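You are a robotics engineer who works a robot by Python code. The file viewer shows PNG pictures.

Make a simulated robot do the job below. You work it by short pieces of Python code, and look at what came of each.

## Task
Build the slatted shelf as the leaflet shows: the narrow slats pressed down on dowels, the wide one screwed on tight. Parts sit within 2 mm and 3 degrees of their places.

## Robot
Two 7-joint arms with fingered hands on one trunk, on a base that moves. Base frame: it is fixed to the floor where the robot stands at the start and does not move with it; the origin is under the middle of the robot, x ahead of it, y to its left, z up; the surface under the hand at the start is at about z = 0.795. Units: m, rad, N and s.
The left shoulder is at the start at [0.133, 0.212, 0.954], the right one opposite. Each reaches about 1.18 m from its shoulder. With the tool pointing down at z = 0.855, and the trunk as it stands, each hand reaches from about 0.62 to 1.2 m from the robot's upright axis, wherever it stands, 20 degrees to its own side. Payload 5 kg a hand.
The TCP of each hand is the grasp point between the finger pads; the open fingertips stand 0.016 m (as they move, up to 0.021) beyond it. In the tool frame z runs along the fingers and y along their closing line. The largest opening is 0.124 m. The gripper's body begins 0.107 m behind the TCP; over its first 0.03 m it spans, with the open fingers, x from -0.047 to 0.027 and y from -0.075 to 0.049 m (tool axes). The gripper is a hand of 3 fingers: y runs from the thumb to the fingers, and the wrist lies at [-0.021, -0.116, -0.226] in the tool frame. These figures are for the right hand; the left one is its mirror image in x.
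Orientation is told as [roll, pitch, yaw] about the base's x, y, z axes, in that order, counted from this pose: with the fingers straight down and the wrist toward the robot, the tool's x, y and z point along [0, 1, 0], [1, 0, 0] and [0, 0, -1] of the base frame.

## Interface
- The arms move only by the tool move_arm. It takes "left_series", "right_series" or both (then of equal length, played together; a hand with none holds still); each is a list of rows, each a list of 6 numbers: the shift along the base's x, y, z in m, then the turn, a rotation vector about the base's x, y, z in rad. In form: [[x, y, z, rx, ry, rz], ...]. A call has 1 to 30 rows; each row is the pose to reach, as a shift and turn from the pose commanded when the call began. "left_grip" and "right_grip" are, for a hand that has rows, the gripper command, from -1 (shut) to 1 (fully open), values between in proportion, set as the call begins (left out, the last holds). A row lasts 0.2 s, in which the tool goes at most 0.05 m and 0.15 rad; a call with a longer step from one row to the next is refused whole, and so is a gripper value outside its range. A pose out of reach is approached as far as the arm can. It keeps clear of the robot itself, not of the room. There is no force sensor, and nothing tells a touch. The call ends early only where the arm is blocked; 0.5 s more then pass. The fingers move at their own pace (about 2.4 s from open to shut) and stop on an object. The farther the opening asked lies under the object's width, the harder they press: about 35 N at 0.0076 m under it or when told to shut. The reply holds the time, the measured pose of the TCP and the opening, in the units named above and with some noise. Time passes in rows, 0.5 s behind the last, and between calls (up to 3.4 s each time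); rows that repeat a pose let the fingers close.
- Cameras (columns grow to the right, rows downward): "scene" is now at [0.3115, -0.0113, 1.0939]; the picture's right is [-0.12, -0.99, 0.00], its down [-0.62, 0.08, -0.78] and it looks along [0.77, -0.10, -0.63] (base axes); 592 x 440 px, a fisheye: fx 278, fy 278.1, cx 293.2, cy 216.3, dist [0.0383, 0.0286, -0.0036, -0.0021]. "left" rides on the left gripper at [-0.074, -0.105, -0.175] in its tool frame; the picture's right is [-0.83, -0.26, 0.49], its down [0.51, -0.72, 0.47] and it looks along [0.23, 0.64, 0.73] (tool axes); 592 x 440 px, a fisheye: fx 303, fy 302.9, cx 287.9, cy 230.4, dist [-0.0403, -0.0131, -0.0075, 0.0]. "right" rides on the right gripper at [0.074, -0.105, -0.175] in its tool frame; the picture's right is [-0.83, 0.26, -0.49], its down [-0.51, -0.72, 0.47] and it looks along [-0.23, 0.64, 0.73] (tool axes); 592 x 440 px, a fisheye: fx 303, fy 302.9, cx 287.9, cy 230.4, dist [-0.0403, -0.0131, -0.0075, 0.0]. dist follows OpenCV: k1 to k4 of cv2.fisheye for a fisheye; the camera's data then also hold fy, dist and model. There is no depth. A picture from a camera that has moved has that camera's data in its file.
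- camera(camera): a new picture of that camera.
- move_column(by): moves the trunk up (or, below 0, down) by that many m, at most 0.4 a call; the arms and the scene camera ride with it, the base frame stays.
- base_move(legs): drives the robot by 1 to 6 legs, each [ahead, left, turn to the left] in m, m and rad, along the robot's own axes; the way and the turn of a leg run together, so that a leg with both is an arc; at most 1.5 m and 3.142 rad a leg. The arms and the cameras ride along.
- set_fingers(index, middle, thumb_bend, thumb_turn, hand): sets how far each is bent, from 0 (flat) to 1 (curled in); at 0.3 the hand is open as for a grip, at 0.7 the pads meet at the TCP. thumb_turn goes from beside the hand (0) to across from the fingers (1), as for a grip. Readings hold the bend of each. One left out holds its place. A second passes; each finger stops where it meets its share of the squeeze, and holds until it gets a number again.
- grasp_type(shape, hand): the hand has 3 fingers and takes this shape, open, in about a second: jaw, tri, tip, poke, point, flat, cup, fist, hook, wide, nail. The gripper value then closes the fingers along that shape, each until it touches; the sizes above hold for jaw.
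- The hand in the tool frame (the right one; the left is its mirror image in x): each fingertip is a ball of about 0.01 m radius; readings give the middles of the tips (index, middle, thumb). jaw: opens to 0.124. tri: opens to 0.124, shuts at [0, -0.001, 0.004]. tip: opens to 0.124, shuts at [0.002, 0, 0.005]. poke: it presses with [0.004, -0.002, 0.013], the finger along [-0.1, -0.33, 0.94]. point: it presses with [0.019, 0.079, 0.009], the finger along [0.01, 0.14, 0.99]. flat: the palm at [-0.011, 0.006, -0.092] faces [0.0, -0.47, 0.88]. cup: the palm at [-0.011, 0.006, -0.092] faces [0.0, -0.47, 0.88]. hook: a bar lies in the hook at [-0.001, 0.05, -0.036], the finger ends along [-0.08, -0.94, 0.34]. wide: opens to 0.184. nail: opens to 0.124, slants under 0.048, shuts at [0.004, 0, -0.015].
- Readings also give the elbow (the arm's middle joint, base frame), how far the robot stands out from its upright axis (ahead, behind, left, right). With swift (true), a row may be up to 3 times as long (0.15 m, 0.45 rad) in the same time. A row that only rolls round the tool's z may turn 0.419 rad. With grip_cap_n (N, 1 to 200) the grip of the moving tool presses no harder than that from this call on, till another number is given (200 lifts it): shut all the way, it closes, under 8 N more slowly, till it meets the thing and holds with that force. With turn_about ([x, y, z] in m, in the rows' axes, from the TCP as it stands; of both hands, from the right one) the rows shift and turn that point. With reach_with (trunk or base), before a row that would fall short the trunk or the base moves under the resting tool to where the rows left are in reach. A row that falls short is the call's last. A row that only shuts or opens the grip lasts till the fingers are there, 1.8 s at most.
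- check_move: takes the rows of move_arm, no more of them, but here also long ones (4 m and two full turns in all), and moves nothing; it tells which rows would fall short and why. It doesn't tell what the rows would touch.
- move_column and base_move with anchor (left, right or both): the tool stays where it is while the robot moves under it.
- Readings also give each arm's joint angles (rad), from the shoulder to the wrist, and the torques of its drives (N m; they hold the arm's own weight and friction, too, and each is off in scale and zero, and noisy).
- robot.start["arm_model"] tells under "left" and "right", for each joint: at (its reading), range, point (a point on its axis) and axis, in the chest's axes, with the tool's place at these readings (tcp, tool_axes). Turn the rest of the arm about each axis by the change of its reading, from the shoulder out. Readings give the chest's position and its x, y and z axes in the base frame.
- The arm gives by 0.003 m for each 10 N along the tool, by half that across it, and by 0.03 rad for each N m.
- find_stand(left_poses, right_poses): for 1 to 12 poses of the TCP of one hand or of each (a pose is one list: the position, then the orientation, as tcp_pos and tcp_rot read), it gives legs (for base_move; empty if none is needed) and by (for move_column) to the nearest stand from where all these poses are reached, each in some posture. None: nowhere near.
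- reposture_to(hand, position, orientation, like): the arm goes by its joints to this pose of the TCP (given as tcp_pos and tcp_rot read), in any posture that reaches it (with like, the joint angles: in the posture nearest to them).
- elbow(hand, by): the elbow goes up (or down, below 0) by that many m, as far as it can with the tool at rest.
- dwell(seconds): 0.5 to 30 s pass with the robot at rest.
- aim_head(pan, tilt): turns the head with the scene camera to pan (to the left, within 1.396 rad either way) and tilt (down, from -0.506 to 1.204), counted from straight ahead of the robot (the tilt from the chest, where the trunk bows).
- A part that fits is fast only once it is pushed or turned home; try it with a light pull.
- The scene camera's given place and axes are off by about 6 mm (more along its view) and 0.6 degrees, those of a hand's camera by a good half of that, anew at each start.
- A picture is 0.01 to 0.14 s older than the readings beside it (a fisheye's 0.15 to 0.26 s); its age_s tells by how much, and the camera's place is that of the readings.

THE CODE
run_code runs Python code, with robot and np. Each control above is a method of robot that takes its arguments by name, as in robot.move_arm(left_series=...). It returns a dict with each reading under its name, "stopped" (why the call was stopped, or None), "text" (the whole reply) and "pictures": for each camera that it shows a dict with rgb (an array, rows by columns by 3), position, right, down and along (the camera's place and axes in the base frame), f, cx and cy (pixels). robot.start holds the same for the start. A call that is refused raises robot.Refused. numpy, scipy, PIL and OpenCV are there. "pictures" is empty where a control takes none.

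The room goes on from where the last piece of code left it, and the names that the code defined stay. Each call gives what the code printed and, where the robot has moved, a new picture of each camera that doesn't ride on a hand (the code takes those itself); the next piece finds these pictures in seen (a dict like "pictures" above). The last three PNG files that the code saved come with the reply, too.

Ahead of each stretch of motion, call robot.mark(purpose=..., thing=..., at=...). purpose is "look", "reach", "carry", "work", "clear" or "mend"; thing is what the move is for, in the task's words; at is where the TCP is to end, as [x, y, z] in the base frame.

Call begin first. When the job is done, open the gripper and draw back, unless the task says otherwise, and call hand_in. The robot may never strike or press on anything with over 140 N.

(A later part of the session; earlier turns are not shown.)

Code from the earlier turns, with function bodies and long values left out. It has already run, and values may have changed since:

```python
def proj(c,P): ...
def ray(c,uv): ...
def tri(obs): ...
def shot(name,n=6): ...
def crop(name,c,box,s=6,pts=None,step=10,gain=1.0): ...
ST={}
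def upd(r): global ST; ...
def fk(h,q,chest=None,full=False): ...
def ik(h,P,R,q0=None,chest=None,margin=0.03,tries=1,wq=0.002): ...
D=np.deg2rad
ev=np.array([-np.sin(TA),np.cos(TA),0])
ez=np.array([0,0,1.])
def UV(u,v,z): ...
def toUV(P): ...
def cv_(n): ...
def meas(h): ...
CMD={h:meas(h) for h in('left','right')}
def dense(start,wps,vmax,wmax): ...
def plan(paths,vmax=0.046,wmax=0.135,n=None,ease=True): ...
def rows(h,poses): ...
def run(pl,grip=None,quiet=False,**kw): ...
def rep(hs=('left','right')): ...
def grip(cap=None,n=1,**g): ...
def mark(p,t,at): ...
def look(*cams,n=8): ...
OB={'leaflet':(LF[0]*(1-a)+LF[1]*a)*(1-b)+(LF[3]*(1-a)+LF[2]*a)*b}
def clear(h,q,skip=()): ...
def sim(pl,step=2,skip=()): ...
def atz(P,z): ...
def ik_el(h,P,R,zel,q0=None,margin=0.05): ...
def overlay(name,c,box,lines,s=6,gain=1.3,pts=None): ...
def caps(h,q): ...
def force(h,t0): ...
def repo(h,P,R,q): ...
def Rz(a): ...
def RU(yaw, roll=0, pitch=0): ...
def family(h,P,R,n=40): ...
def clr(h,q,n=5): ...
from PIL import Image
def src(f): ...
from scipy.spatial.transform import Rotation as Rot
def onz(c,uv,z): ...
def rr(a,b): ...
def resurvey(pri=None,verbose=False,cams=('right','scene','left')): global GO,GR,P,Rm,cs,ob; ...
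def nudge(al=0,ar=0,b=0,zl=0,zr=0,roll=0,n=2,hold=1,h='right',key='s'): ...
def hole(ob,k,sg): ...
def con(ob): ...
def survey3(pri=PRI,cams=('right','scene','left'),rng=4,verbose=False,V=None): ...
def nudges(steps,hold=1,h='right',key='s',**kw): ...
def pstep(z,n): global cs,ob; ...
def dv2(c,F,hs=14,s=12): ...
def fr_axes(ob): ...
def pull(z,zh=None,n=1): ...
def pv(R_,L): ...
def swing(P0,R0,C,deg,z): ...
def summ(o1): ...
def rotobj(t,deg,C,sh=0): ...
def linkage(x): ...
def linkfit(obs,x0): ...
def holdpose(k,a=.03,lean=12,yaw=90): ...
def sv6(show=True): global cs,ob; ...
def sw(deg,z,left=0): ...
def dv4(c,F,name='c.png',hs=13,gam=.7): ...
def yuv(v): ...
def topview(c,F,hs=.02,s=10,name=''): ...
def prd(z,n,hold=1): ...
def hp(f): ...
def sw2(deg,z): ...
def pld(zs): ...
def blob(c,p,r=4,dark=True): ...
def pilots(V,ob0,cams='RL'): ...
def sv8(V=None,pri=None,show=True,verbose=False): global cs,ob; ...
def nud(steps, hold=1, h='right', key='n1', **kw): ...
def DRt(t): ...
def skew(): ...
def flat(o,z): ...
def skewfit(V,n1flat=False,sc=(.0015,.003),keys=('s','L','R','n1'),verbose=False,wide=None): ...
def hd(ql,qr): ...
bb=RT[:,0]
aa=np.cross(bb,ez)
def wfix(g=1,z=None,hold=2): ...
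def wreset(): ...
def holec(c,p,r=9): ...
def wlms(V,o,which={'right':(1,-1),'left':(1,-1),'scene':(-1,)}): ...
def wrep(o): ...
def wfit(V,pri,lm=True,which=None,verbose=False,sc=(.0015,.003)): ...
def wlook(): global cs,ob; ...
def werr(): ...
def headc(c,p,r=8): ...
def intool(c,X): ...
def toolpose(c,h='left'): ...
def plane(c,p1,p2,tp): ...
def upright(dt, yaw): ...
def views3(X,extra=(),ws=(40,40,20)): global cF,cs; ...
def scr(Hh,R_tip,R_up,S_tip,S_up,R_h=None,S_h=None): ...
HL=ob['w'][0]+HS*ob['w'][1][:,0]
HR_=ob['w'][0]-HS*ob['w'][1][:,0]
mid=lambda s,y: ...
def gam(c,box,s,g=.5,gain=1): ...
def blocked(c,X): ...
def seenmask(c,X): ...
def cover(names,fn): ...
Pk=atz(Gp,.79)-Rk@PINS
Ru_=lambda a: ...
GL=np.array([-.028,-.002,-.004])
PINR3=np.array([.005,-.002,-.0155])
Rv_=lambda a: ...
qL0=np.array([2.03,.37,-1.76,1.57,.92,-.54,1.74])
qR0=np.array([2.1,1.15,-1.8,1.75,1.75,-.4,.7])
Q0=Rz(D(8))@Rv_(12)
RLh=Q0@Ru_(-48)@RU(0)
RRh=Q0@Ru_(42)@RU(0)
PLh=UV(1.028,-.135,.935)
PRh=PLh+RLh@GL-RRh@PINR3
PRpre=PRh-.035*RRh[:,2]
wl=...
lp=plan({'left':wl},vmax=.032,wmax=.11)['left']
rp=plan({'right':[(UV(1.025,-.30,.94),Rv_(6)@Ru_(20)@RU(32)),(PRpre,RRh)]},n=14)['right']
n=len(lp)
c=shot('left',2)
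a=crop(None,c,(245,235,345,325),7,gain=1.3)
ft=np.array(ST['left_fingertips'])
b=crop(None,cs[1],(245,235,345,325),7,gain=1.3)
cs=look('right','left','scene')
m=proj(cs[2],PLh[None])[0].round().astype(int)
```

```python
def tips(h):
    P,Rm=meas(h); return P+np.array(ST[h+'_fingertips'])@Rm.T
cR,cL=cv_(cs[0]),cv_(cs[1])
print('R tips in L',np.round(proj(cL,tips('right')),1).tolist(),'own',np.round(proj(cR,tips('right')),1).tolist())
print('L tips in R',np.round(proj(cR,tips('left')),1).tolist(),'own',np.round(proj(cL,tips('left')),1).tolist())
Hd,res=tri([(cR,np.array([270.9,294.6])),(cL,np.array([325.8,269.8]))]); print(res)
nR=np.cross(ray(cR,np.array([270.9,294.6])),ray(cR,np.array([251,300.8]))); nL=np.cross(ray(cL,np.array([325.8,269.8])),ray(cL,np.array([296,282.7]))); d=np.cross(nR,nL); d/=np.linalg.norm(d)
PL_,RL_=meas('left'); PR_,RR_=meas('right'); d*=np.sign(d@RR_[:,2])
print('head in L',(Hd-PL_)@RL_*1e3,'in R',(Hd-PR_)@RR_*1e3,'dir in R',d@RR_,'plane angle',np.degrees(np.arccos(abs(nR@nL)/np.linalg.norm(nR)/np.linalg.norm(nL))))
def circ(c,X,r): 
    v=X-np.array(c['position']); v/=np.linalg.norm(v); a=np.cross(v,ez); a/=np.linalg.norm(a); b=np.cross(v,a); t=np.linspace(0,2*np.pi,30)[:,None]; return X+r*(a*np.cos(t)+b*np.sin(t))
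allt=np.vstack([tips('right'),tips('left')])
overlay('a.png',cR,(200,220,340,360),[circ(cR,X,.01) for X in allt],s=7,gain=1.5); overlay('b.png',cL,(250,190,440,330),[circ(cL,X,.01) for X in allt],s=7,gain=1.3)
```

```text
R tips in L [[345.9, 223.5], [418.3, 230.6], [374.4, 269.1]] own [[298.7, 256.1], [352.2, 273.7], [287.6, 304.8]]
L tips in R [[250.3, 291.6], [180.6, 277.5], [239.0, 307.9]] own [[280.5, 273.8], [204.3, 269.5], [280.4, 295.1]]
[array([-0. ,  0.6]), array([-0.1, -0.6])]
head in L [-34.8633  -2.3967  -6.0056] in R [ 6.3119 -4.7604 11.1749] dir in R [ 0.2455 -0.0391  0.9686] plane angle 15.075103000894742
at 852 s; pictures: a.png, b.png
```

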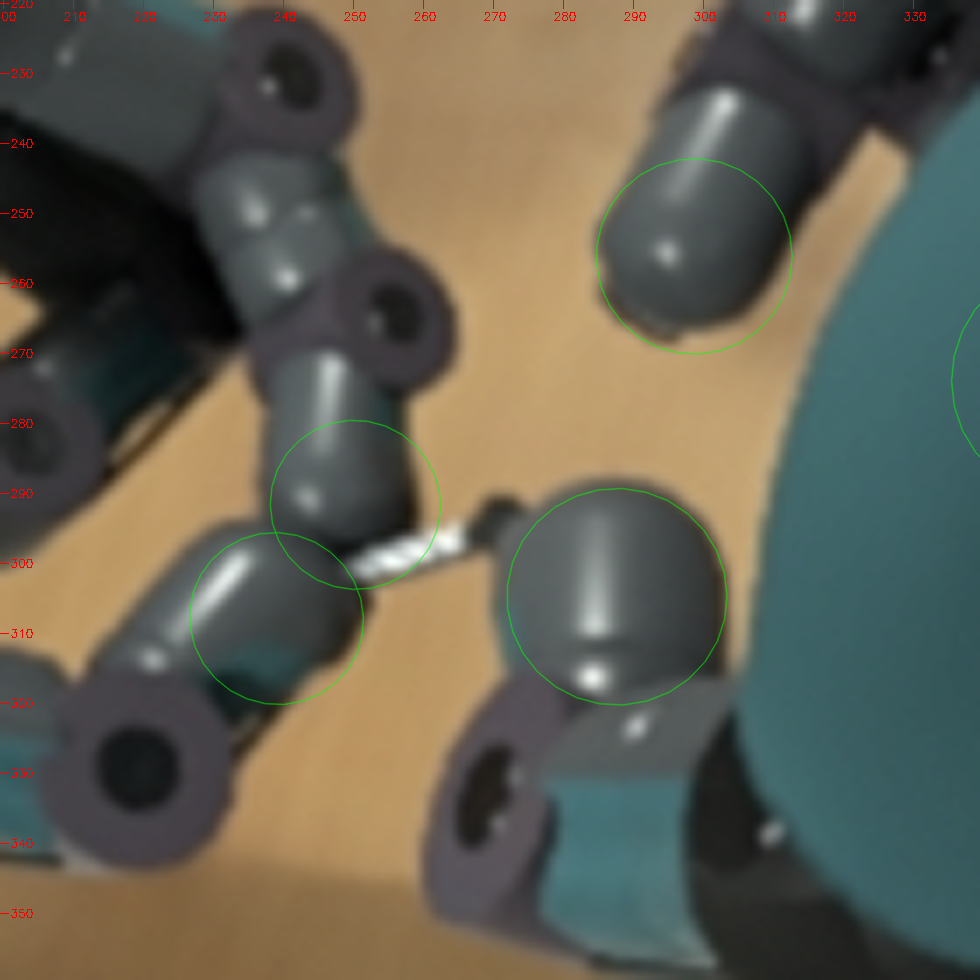

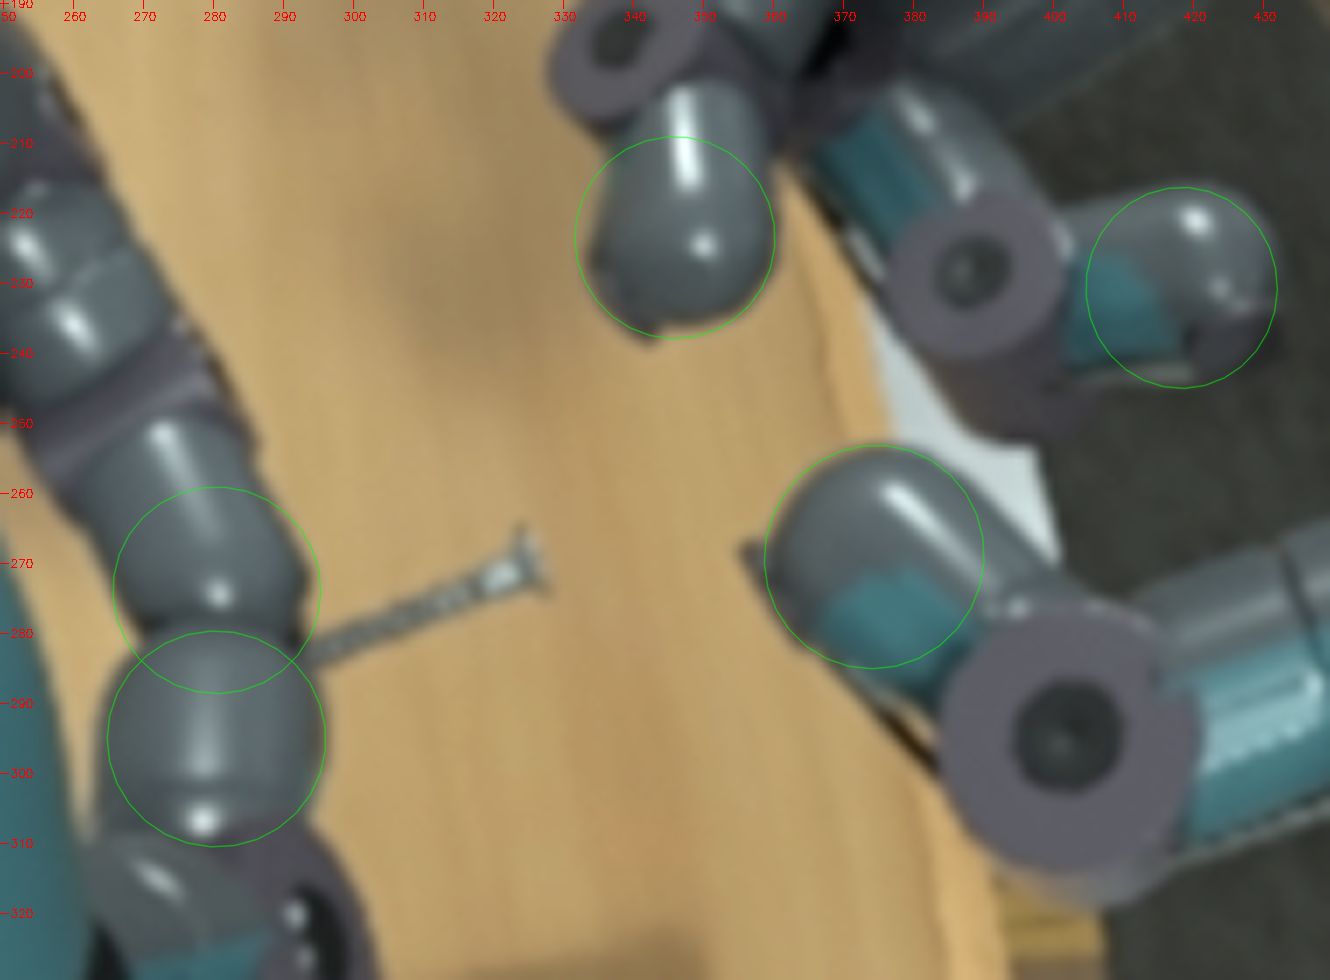

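```python
HT=np.array([.0045,-.001,-.024])
dl=(Hd-PR_)@RR_-HT
P1=PR_+RR_@(dl*[1,1,0]+[0,0,.023])
mark('mend','screw',PR_+RR_@dl)
run({'right':[(PR_+RR_@(dl*[1,1,0]+[0,0,z]),RRh) for z in (.008,.017,.023,.023,.023)]},{'right':2*.016/.124-1},grip_cap_n=8); print(ST['right_fingertips'],ST['left_fingertips'])
def hv():
    global cs,cR,cL
    cs=look('right','left'); cR,cL=cv_(cs[0]),cv_(cs[1]); allt=np.vstack([tips('right'),tips('left')])[[0,2,3,5]]
    P,Rm=meas('right'); tg=np.array([P+Rm@HT,P+Rm@(HT+[0,0,.012]),P+Rm@(HT+[0,0,.03])])
    overlay('a.png',cR,(225,230,335,340),[circ(cR,X,.01) for X in allt],s=9,gain=1.7,pts=tg); overlay('b.png',cL,(260,210,390,320),[circ(cL,X,.01) for X in allt],s=9,gain=1.4,pts=tg)
hv()
```

```text
right t 853.4 uv [ 1.0322 -0.1488  0.9545] rpy [ 41.83  11.92 -13.98] err mm [ 0.4 -0.6  0.9] mrad [-2.7 -1.8  1. ] w 0.0166 
   q [ 2.176  1.049 -1.878  1.623  1.988 -0.616  0.637] elbow uv [ 0.6145 -0.568   1.2276] tq [27.86 -3.93 15.43 -1.29  0.52  1.68  0.05]
[[0.0054, 0.0176, -0.0145], [-0.0123, -0.0049, -0.0558], [0.003, -0.0187, -0.0172]] [[-0.0067, 0.0065, -0.0141], [0.0133, -0.0047, -0.0691], [-0.0035, -0.0099, -0.0169]]
['R220', 'L220']
at 853 s; pictures: scene, a.png, b.png
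```

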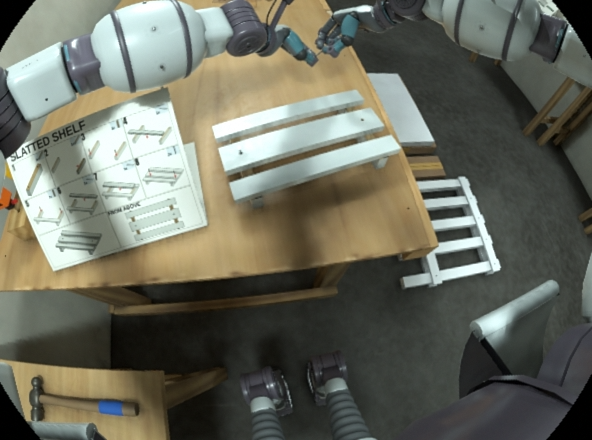

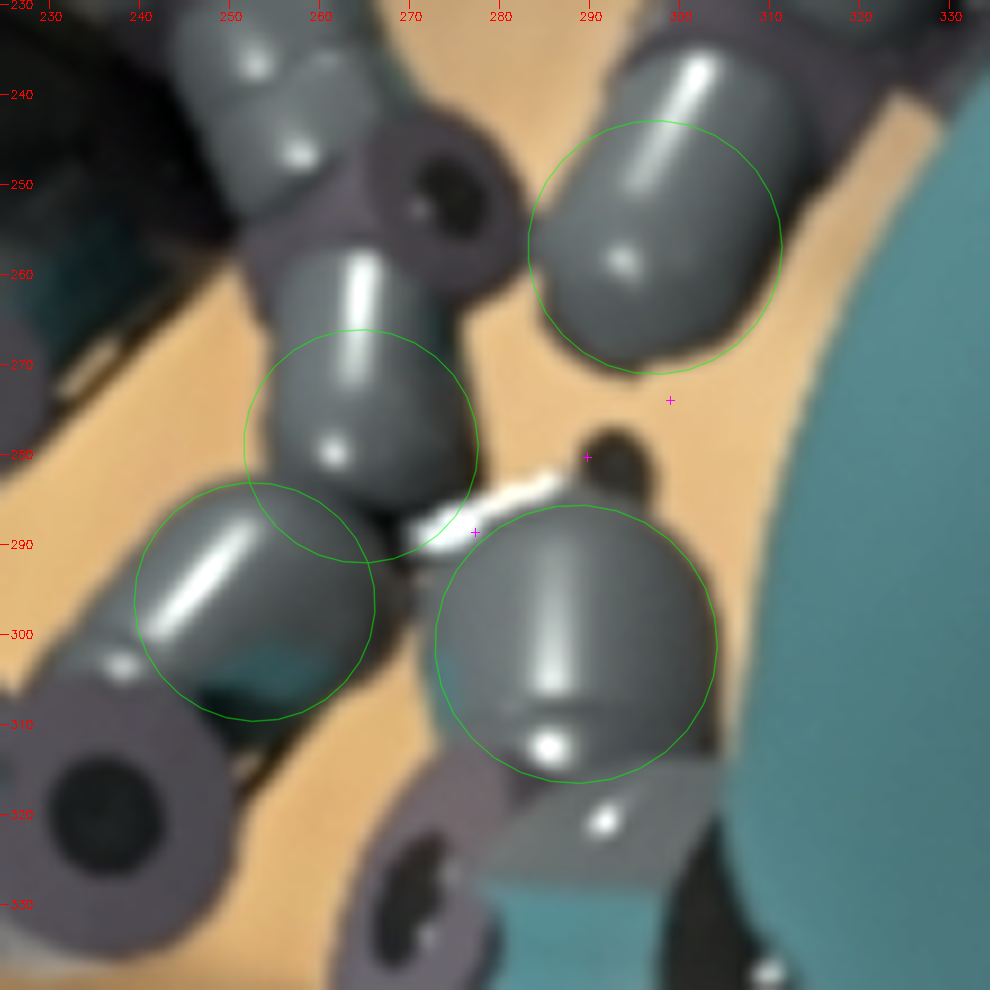

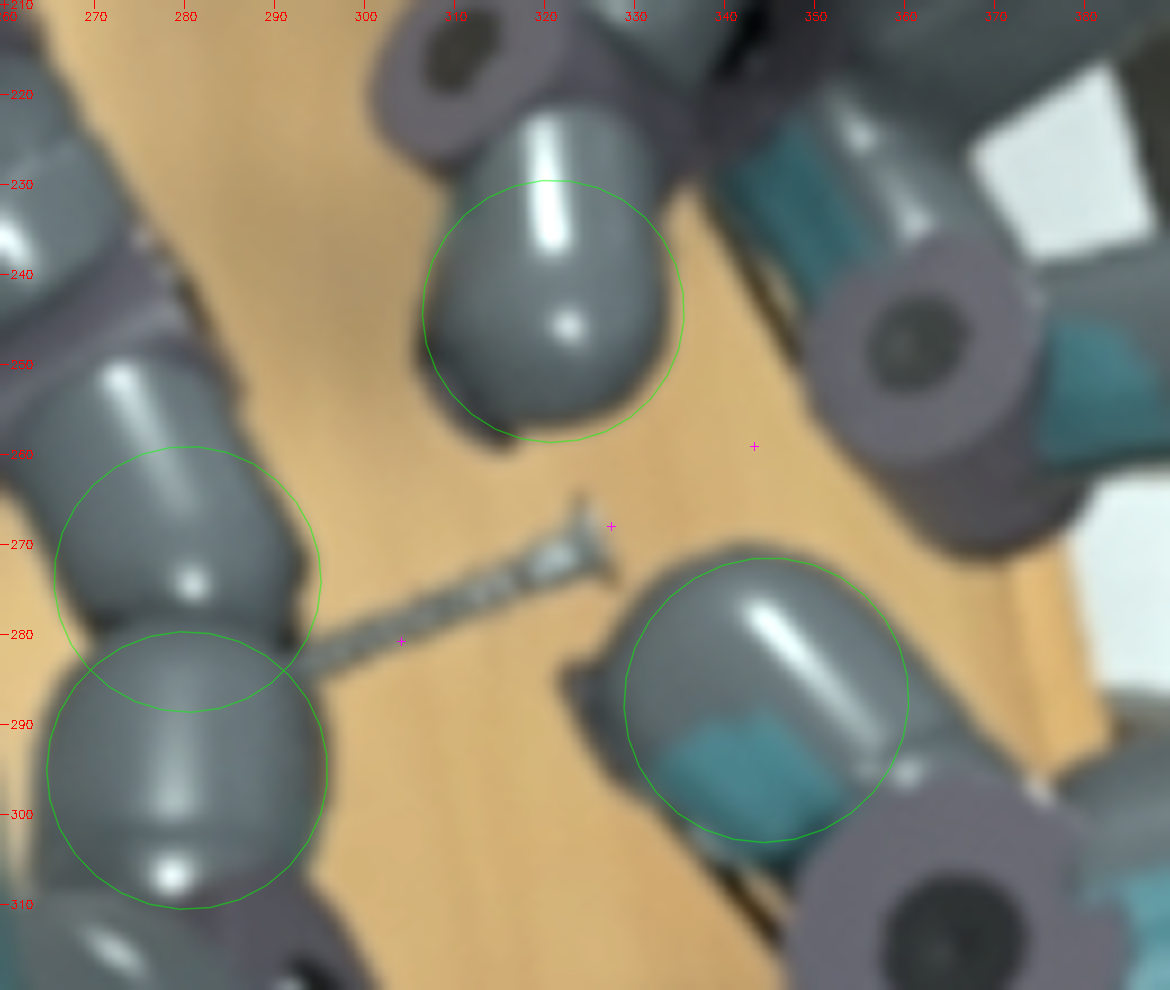

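```python
PR_,RR_=meas('right')
for pr_,pl_ in (((293,282),(325.8,269.8)),((294,283),(326.8,270.3))):
    Hd,res=tri([(cR,np.array(pr_,float)),(cL,np.array(pl_,float))]); print((Hd-PR_)@RR_*1e3,res)
print('left tips in R',(tips('left')-PR_)@RR_*1e3)
```

```text
[ 0.8777  0.5235 -9.7342] [array([-0.,  0.]), array([-0., -0.])]
[  0.093    0.1363 -10.0311] [array([ 0. , -0.2]), array([0. , 0.2])]
left tips in R [[12.619   7.7355 17.6302]
 [67.7232 -3.1521 37.5157]
 [15.5359 -8.6552 20.7727]]
at 853 s; pictures: none, as the robot has not moved
```

```python
dl=np.array([-.0036,.001,.0135]); Pc=CMD['right'][0]
run({'right':[(Pc+RR_@(dl*[1,1,s]),RRh) for s in (.3,.7,1,1,1)]}); print(ST['right_fingertips'],ST['left_fingertips'])
hv()
```

```text
right t 854.5 uv [ 1.0303 -0.1419  0.9406] rpy [ 41.83  11.92 -13.98] err mm [ 0.9  0.3 -0.6] mrad [-2.7 -1.8  1. ] w 0.0167 
   q [ 2.157  1.04  -1.88   1.625  1.97  -0.592  0.648] elbow uv [ 0.623  -0.5673  1.2238] tq [29.11 -2.82 14.45 -0.74  0.58  1.95 -0.02]
[[0.0054, 0.0176, -0.0145], [-0.0133, -0.0046, -0.0568], [0.003, -0.0187, -0.0172]] [[-0.0067, 0.0065, -0.0141], [0.0133, -0.0047, -0.0691], [-0.0035, -0.0099, -0.0169]]
['R221', 'L221']
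at 855 s; pictures: scene, a.png, b.png
```

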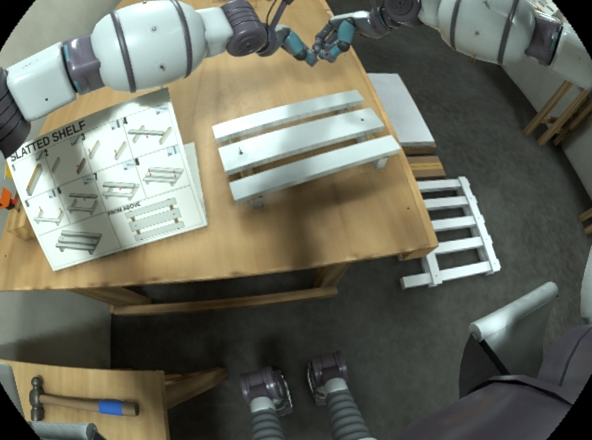

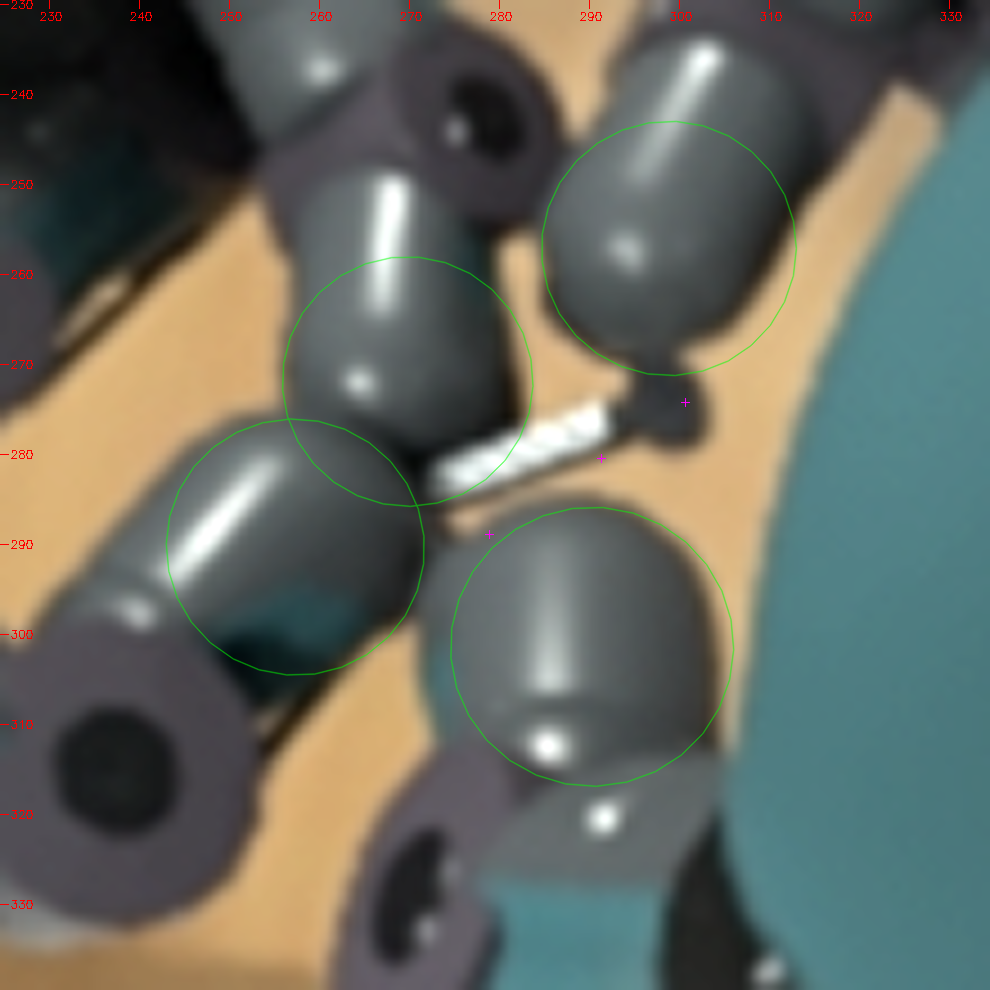

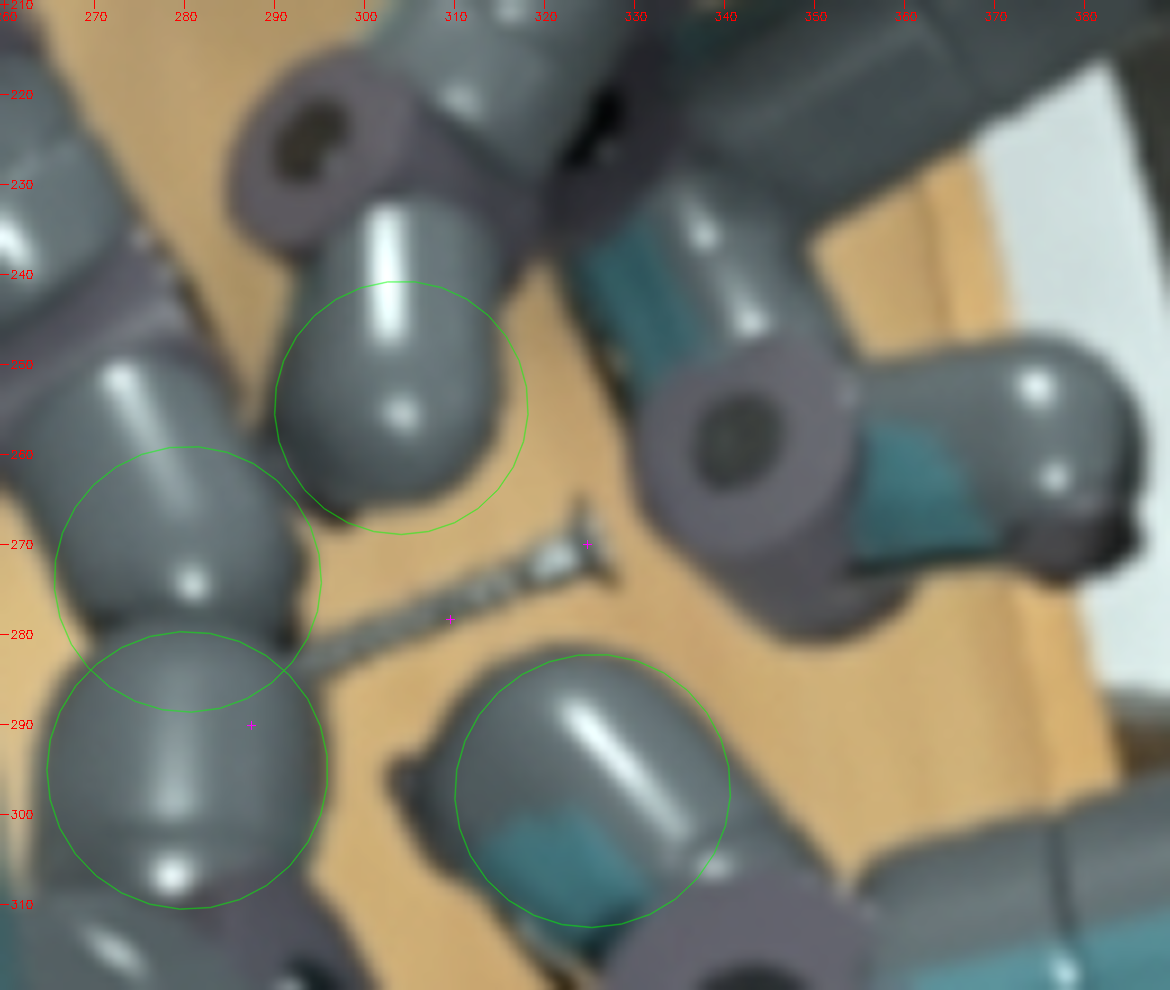

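```python
grip(cap=8,right=-1); run({'right':[CMD['right']]*2},quiet=True); print(ST['right_fingertips'],ST['left_fingertips'])
hv()
```

```text
right t 856.2 uv [ 1.0302 -0.1419  0.9407] rpy [ 41.88  12.03 -13.98] err mm [ 0.8  0.2 -0.5] mrad [-2.1  0.3  0.8] w 0.0004 
   q [ 2.157  1.04  -1.881  1.627  1.97  -0.592  0.649] elbow uv [ 0.623  -0.5673  1.2238] tq [28.78 -3.88 14.63 -1.34  0.58  1.99  0.04]
[[0.0059, 0.0076, -0.0147], [-0.0136, -0.0031, -0.0706], [0.0031, -0.0115, -0.0171]] [[-0.0058, 0.0082, -0.0147], [0.0133, -0.0047, -0.0691], [-0.0035, -0.0099, -0.0169]]
['R222', 'L222']
at 857 s; pictures: scene, a.png, b.png
```

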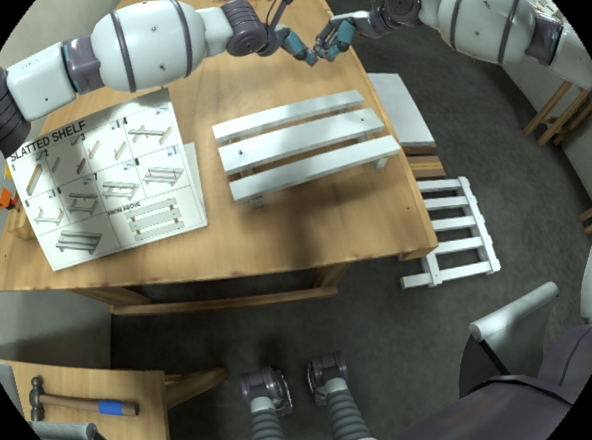

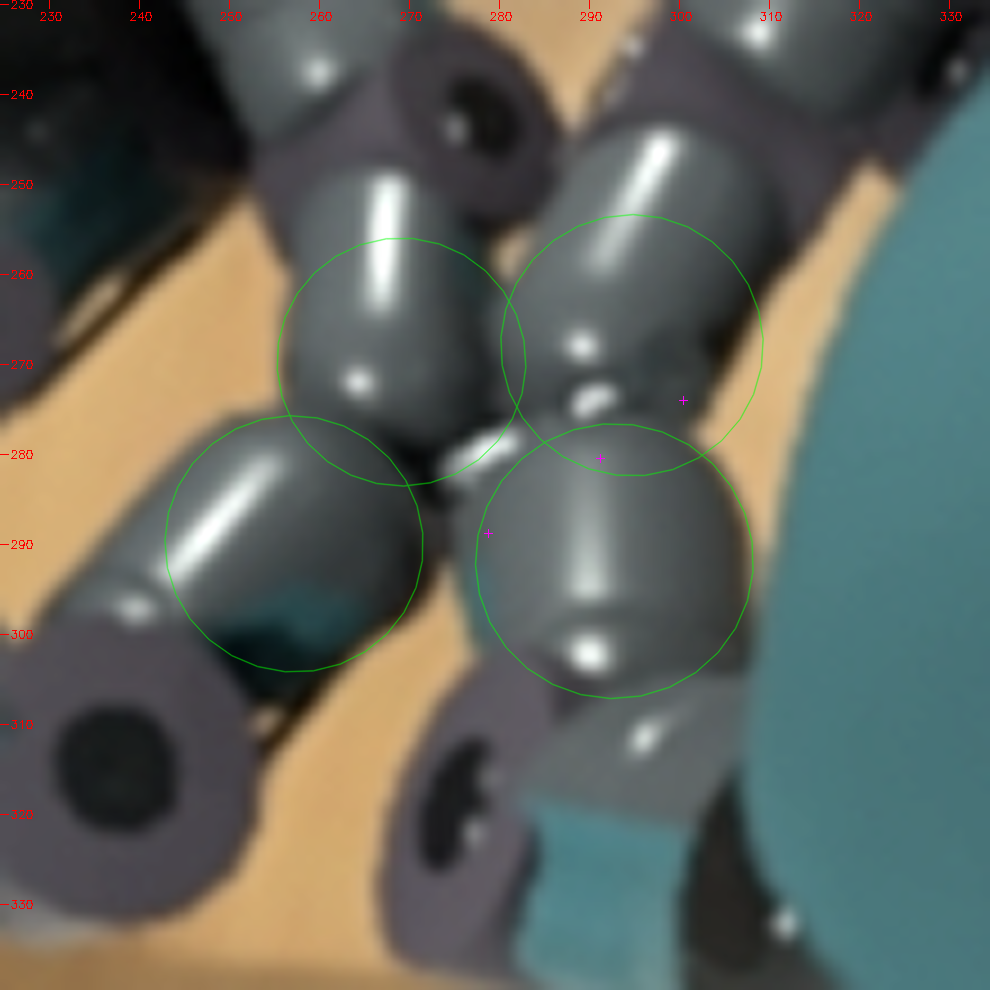

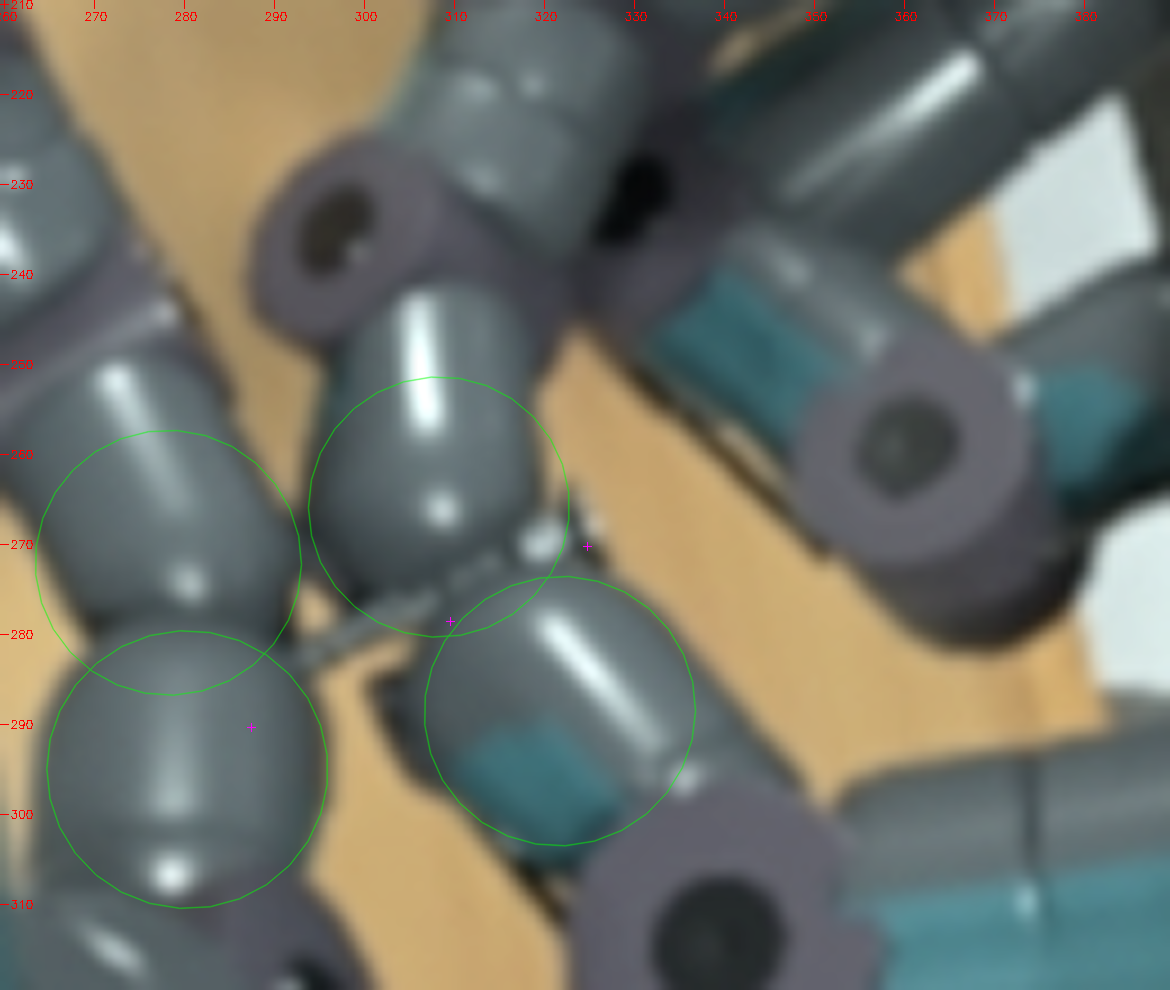

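```python
rep()
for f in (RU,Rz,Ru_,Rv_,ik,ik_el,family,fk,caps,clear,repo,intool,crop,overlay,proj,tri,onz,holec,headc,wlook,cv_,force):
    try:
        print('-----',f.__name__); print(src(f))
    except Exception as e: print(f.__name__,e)
print(list(OB.keys()))
print(toUV(HL),toUV(HR_),toUV(aa),toUV(bb))
hv()
```

```text
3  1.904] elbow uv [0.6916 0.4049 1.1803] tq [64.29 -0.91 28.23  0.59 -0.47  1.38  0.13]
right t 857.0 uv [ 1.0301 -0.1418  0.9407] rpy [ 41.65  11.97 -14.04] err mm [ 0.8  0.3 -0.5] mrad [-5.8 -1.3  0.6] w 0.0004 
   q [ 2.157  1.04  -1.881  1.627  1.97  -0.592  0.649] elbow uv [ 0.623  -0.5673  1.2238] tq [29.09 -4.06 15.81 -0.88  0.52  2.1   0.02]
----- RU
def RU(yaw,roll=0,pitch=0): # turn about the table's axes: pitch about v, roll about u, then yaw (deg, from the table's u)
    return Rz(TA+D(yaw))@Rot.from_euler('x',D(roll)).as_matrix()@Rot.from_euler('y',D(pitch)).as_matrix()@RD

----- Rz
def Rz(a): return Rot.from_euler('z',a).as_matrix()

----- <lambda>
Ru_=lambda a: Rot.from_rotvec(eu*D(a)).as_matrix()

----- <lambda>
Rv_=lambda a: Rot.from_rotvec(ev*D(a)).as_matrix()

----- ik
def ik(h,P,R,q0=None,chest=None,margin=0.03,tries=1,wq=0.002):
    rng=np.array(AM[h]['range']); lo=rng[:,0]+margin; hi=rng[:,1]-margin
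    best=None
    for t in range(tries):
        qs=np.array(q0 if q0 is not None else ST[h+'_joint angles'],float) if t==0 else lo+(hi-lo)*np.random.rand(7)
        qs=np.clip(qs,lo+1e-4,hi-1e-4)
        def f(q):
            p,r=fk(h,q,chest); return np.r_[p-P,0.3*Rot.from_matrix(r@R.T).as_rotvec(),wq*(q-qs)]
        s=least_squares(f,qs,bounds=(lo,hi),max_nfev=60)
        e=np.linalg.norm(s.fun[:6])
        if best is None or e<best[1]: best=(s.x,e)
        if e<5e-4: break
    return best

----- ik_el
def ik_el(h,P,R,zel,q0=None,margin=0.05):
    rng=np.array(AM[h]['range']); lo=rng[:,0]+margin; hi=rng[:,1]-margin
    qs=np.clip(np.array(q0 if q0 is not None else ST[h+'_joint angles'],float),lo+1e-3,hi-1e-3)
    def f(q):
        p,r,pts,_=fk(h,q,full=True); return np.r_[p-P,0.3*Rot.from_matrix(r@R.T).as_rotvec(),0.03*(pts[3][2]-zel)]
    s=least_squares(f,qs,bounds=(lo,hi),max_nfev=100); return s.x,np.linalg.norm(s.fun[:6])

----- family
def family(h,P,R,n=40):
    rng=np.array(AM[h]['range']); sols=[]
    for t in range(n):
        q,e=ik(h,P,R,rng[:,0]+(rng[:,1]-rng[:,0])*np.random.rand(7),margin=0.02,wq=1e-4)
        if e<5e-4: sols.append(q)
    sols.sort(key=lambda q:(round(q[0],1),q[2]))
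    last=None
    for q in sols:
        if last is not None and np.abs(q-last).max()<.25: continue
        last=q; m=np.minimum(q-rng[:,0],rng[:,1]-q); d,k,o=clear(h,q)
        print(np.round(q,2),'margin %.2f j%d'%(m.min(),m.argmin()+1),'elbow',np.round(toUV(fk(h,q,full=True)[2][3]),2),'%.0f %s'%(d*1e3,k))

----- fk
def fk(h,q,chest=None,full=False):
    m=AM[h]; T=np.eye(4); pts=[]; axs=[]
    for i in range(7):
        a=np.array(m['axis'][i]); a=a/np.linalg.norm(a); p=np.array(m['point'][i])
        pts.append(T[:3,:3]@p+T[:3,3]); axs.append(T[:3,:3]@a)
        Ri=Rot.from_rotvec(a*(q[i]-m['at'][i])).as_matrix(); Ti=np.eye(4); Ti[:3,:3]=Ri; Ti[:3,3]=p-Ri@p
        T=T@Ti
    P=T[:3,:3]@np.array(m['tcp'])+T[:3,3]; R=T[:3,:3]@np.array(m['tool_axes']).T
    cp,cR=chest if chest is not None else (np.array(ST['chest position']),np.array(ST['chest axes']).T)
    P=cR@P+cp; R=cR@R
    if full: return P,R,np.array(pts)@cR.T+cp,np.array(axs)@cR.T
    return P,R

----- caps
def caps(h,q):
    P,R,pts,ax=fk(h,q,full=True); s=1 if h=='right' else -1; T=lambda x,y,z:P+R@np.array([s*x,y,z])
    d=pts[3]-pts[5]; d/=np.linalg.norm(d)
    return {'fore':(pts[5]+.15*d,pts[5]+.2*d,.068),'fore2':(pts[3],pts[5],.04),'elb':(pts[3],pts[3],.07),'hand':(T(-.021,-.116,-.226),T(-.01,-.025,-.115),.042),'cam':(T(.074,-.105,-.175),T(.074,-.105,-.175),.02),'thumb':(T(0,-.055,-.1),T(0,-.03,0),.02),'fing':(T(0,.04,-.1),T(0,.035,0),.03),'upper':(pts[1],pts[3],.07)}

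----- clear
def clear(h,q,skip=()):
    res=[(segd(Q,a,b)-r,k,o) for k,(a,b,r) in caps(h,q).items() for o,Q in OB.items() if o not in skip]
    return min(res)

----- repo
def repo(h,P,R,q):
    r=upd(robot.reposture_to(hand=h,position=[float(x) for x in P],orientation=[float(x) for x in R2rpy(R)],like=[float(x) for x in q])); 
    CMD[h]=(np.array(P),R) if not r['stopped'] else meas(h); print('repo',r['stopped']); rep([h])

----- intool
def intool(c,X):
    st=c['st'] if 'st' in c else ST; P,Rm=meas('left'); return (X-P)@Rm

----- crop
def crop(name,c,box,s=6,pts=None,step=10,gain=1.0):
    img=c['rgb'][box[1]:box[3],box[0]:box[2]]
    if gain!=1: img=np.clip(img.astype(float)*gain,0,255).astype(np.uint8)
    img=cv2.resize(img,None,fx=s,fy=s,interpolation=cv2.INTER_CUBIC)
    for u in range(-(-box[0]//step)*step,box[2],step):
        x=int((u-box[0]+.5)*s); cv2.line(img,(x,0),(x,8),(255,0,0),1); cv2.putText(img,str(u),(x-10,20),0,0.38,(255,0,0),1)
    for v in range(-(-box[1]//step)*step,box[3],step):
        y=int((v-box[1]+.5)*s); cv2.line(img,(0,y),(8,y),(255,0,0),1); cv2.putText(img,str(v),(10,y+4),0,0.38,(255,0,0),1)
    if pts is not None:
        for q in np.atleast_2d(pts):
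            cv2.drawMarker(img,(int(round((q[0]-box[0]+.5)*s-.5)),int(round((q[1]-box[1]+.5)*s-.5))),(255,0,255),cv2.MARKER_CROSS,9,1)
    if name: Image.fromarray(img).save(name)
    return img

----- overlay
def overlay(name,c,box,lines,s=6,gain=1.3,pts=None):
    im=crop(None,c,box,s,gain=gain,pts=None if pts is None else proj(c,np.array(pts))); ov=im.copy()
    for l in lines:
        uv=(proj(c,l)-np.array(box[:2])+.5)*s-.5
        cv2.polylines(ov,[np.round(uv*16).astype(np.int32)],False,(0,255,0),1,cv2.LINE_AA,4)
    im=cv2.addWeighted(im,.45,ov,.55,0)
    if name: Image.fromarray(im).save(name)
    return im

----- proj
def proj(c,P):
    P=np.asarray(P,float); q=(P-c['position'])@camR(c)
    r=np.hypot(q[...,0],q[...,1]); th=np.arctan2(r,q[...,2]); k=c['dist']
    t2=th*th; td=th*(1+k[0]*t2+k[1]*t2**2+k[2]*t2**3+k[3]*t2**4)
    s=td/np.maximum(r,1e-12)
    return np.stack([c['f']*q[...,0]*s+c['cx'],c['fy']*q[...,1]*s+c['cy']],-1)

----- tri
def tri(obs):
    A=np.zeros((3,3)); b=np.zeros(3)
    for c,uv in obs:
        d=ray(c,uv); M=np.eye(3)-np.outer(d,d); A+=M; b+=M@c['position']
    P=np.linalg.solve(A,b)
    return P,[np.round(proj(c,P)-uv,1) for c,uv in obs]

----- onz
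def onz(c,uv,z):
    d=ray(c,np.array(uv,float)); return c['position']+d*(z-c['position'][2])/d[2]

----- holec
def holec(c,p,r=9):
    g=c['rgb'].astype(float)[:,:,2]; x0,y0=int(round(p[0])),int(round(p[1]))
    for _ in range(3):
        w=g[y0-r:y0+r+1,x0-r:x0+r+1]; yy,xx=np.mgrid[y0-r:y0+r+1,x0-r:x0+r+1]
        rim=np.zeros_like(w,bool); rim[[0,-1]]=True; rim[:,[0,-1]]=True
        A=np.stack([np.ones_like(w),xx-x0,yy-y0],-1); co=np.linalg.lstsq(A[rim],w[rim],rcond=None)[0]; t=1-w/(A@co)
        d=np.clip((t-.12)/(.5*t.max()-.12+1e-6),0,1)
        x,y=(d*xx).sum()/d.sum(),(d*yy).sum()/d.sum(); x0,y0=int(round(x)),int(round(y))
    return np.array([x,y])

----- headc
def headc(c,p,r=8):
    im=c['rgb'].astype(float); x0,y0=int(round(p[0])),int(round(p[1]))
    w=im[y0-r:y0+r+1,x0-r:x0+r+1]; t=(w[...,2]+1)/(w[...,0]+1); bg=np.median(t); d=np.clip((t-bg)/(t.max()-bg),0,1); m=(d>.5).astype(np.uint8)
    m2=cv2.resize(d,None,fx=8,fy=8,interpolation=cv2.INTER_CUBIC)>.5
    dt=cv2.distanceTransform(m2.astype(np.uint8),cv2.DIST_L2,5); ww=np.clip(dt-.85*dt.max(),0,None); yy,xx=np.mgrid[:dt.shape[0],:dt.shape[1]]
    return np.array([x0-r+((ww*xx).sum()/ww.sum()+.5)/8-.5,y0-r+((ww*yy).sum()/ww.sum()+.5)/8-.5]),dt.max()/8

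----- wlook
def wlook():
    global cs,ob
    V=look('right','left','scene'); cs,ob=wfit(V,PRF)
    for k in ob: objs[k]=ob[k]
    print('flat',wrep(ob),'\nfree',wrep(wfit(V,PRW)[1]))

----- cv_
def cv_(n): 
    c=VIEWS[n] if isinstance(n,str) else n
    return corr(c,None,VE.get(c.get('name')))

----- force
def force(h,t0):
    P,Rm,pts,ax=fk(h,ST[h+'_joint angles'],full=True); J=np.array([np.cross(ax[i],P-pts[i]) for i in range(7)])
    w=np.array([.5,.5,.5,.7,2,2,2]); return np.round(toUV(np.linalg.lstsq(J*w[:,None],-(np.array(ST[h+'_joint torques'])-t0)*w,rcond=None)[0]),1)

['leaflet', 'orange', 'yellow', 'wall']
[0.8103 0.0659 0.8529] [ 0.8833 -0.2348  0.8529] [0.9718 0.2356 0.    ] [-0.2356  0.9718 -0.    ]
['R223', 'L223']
at 857 s; pictures: a.png, b.png
```

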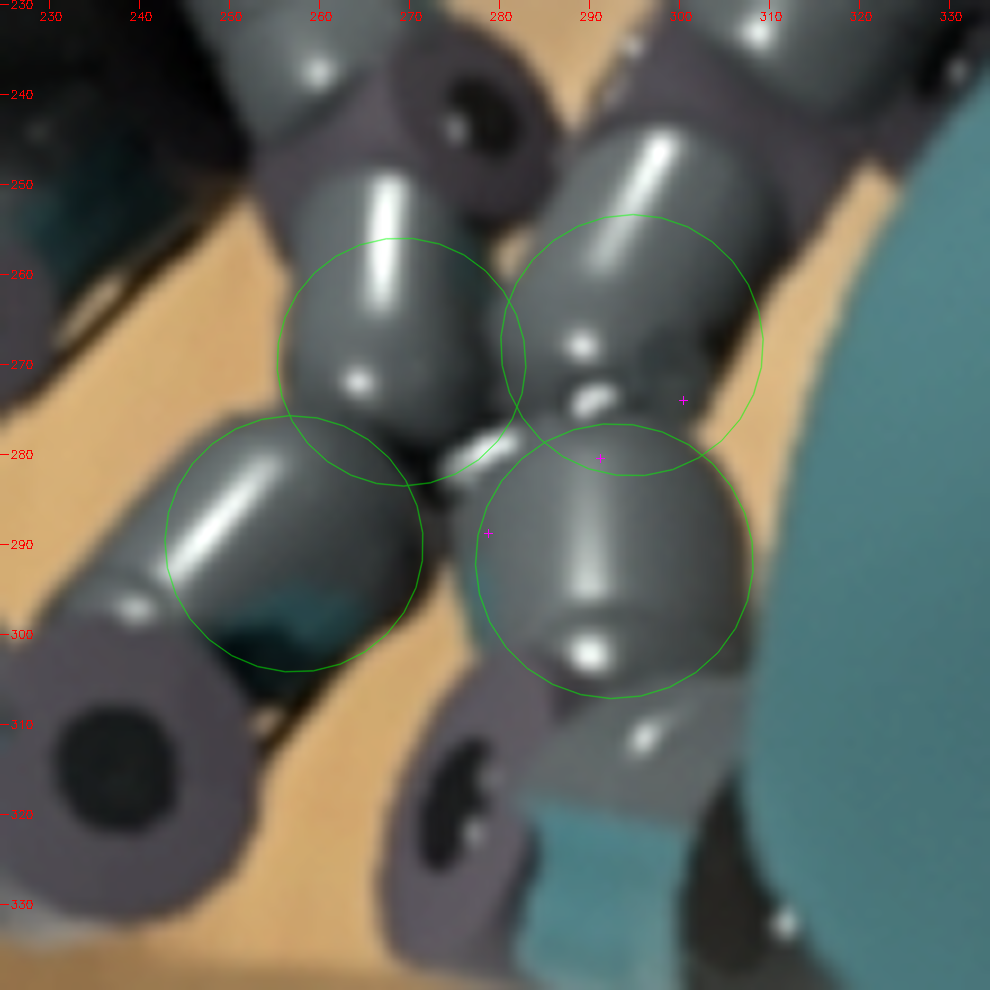

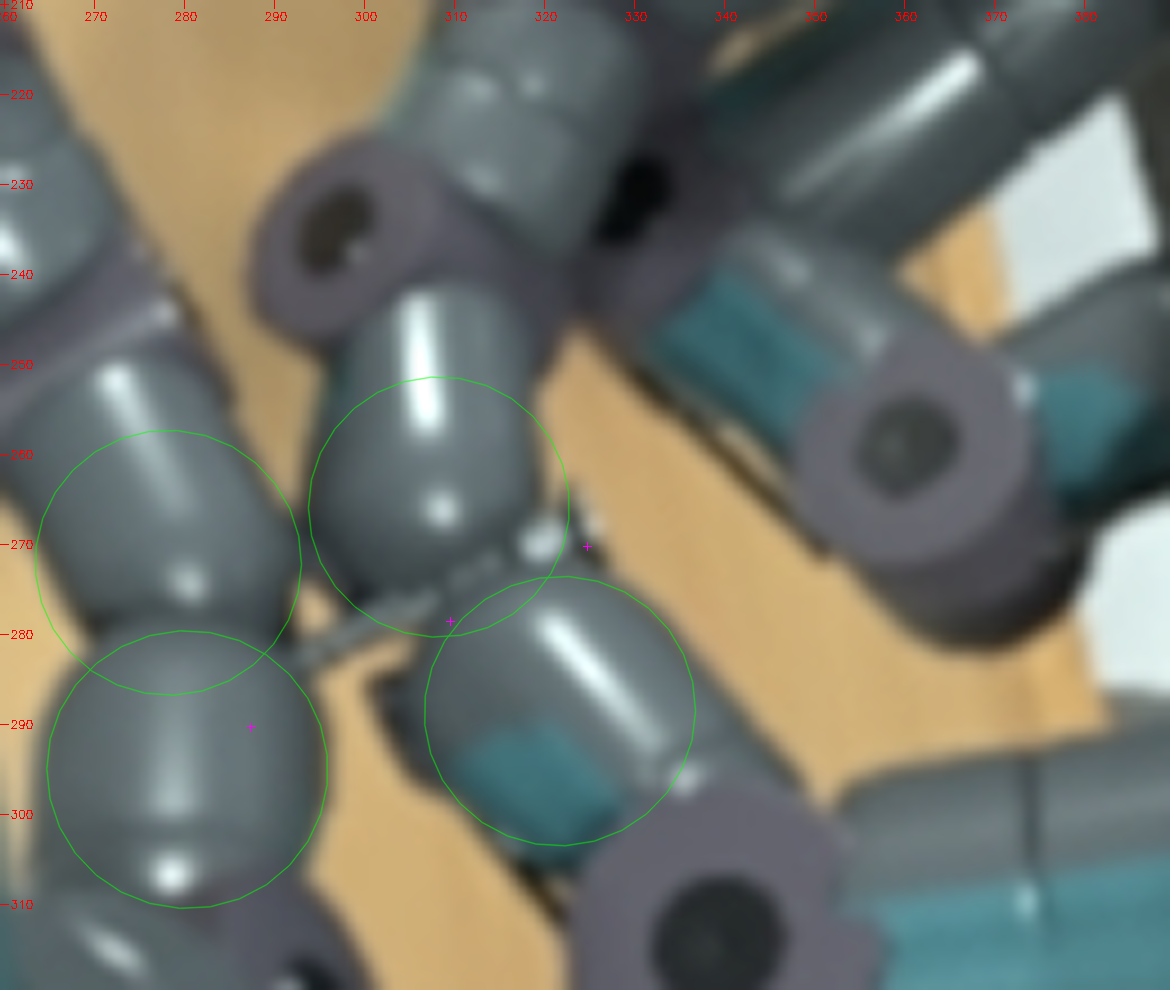

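```python
rep(['left'])
c=look('scene'); crop('a.png',c,(0,0,592,440),2,step=50)
PL,RL=meas('left'); PR,RR=meas('right')
print('left axes uv',[np.round(toUV(RL[:,k]),2) for k in range(3)])
print('right axes uv',[np.round(toUV(RR[:,k]),2) for k in range(3)])
print(ST['left_fingertips'],ST['right_fingertips'])
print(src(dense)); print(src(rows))
crop('b.png',cs[1],(0,0,592,440),2,step=50);crop('c.png',cs[0],(0,0,592,440),2,step=50);
```

```text
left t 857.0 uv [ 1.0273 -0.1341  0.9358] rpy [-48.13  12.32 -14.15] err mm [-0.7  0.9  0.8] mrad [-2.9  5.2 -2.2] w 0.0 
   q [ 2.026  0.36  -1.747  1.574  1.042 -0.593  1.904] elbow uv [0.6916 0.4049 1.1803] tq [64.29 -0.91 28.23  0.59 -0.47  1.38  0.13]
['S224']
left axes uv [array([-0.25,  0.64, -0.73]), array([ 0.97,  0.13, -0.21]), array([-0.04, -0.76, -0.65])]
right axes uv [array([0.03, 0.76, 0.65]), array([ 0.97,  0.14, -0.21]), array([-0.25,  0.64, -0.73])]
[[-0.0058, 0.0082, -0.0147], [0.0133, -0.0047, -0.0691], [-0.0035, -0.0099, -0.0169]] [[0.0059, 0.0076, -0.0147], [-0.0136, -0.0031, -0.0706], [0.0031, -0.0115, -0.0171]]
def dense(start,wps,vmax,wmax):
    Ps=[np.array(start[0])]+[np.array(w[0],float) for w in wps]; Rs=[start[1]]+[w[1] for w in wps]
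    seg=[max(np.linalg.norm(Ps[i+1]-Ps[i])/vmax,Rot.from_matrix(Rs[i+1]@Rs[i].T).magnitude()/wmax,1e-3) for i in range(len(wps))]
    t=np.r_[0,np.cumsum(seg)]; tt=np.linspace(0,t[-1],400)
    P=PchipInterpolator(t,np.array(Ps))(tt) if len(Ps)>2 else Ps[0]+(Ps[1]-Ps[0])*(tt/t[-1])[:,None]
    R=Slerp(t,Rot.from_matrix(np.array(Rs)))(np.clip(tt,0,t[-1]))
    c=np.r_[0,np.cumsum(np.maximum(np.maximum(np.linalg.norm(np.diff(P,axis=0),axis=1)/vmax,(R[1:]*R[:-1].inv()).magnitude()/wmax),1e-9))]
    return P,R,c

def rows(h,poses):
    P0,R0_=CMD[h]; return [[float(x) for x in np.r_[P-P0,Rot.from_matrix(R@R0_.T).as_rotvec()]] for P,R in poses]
at 857 s; pictures: a.png, b.png, c.png
```

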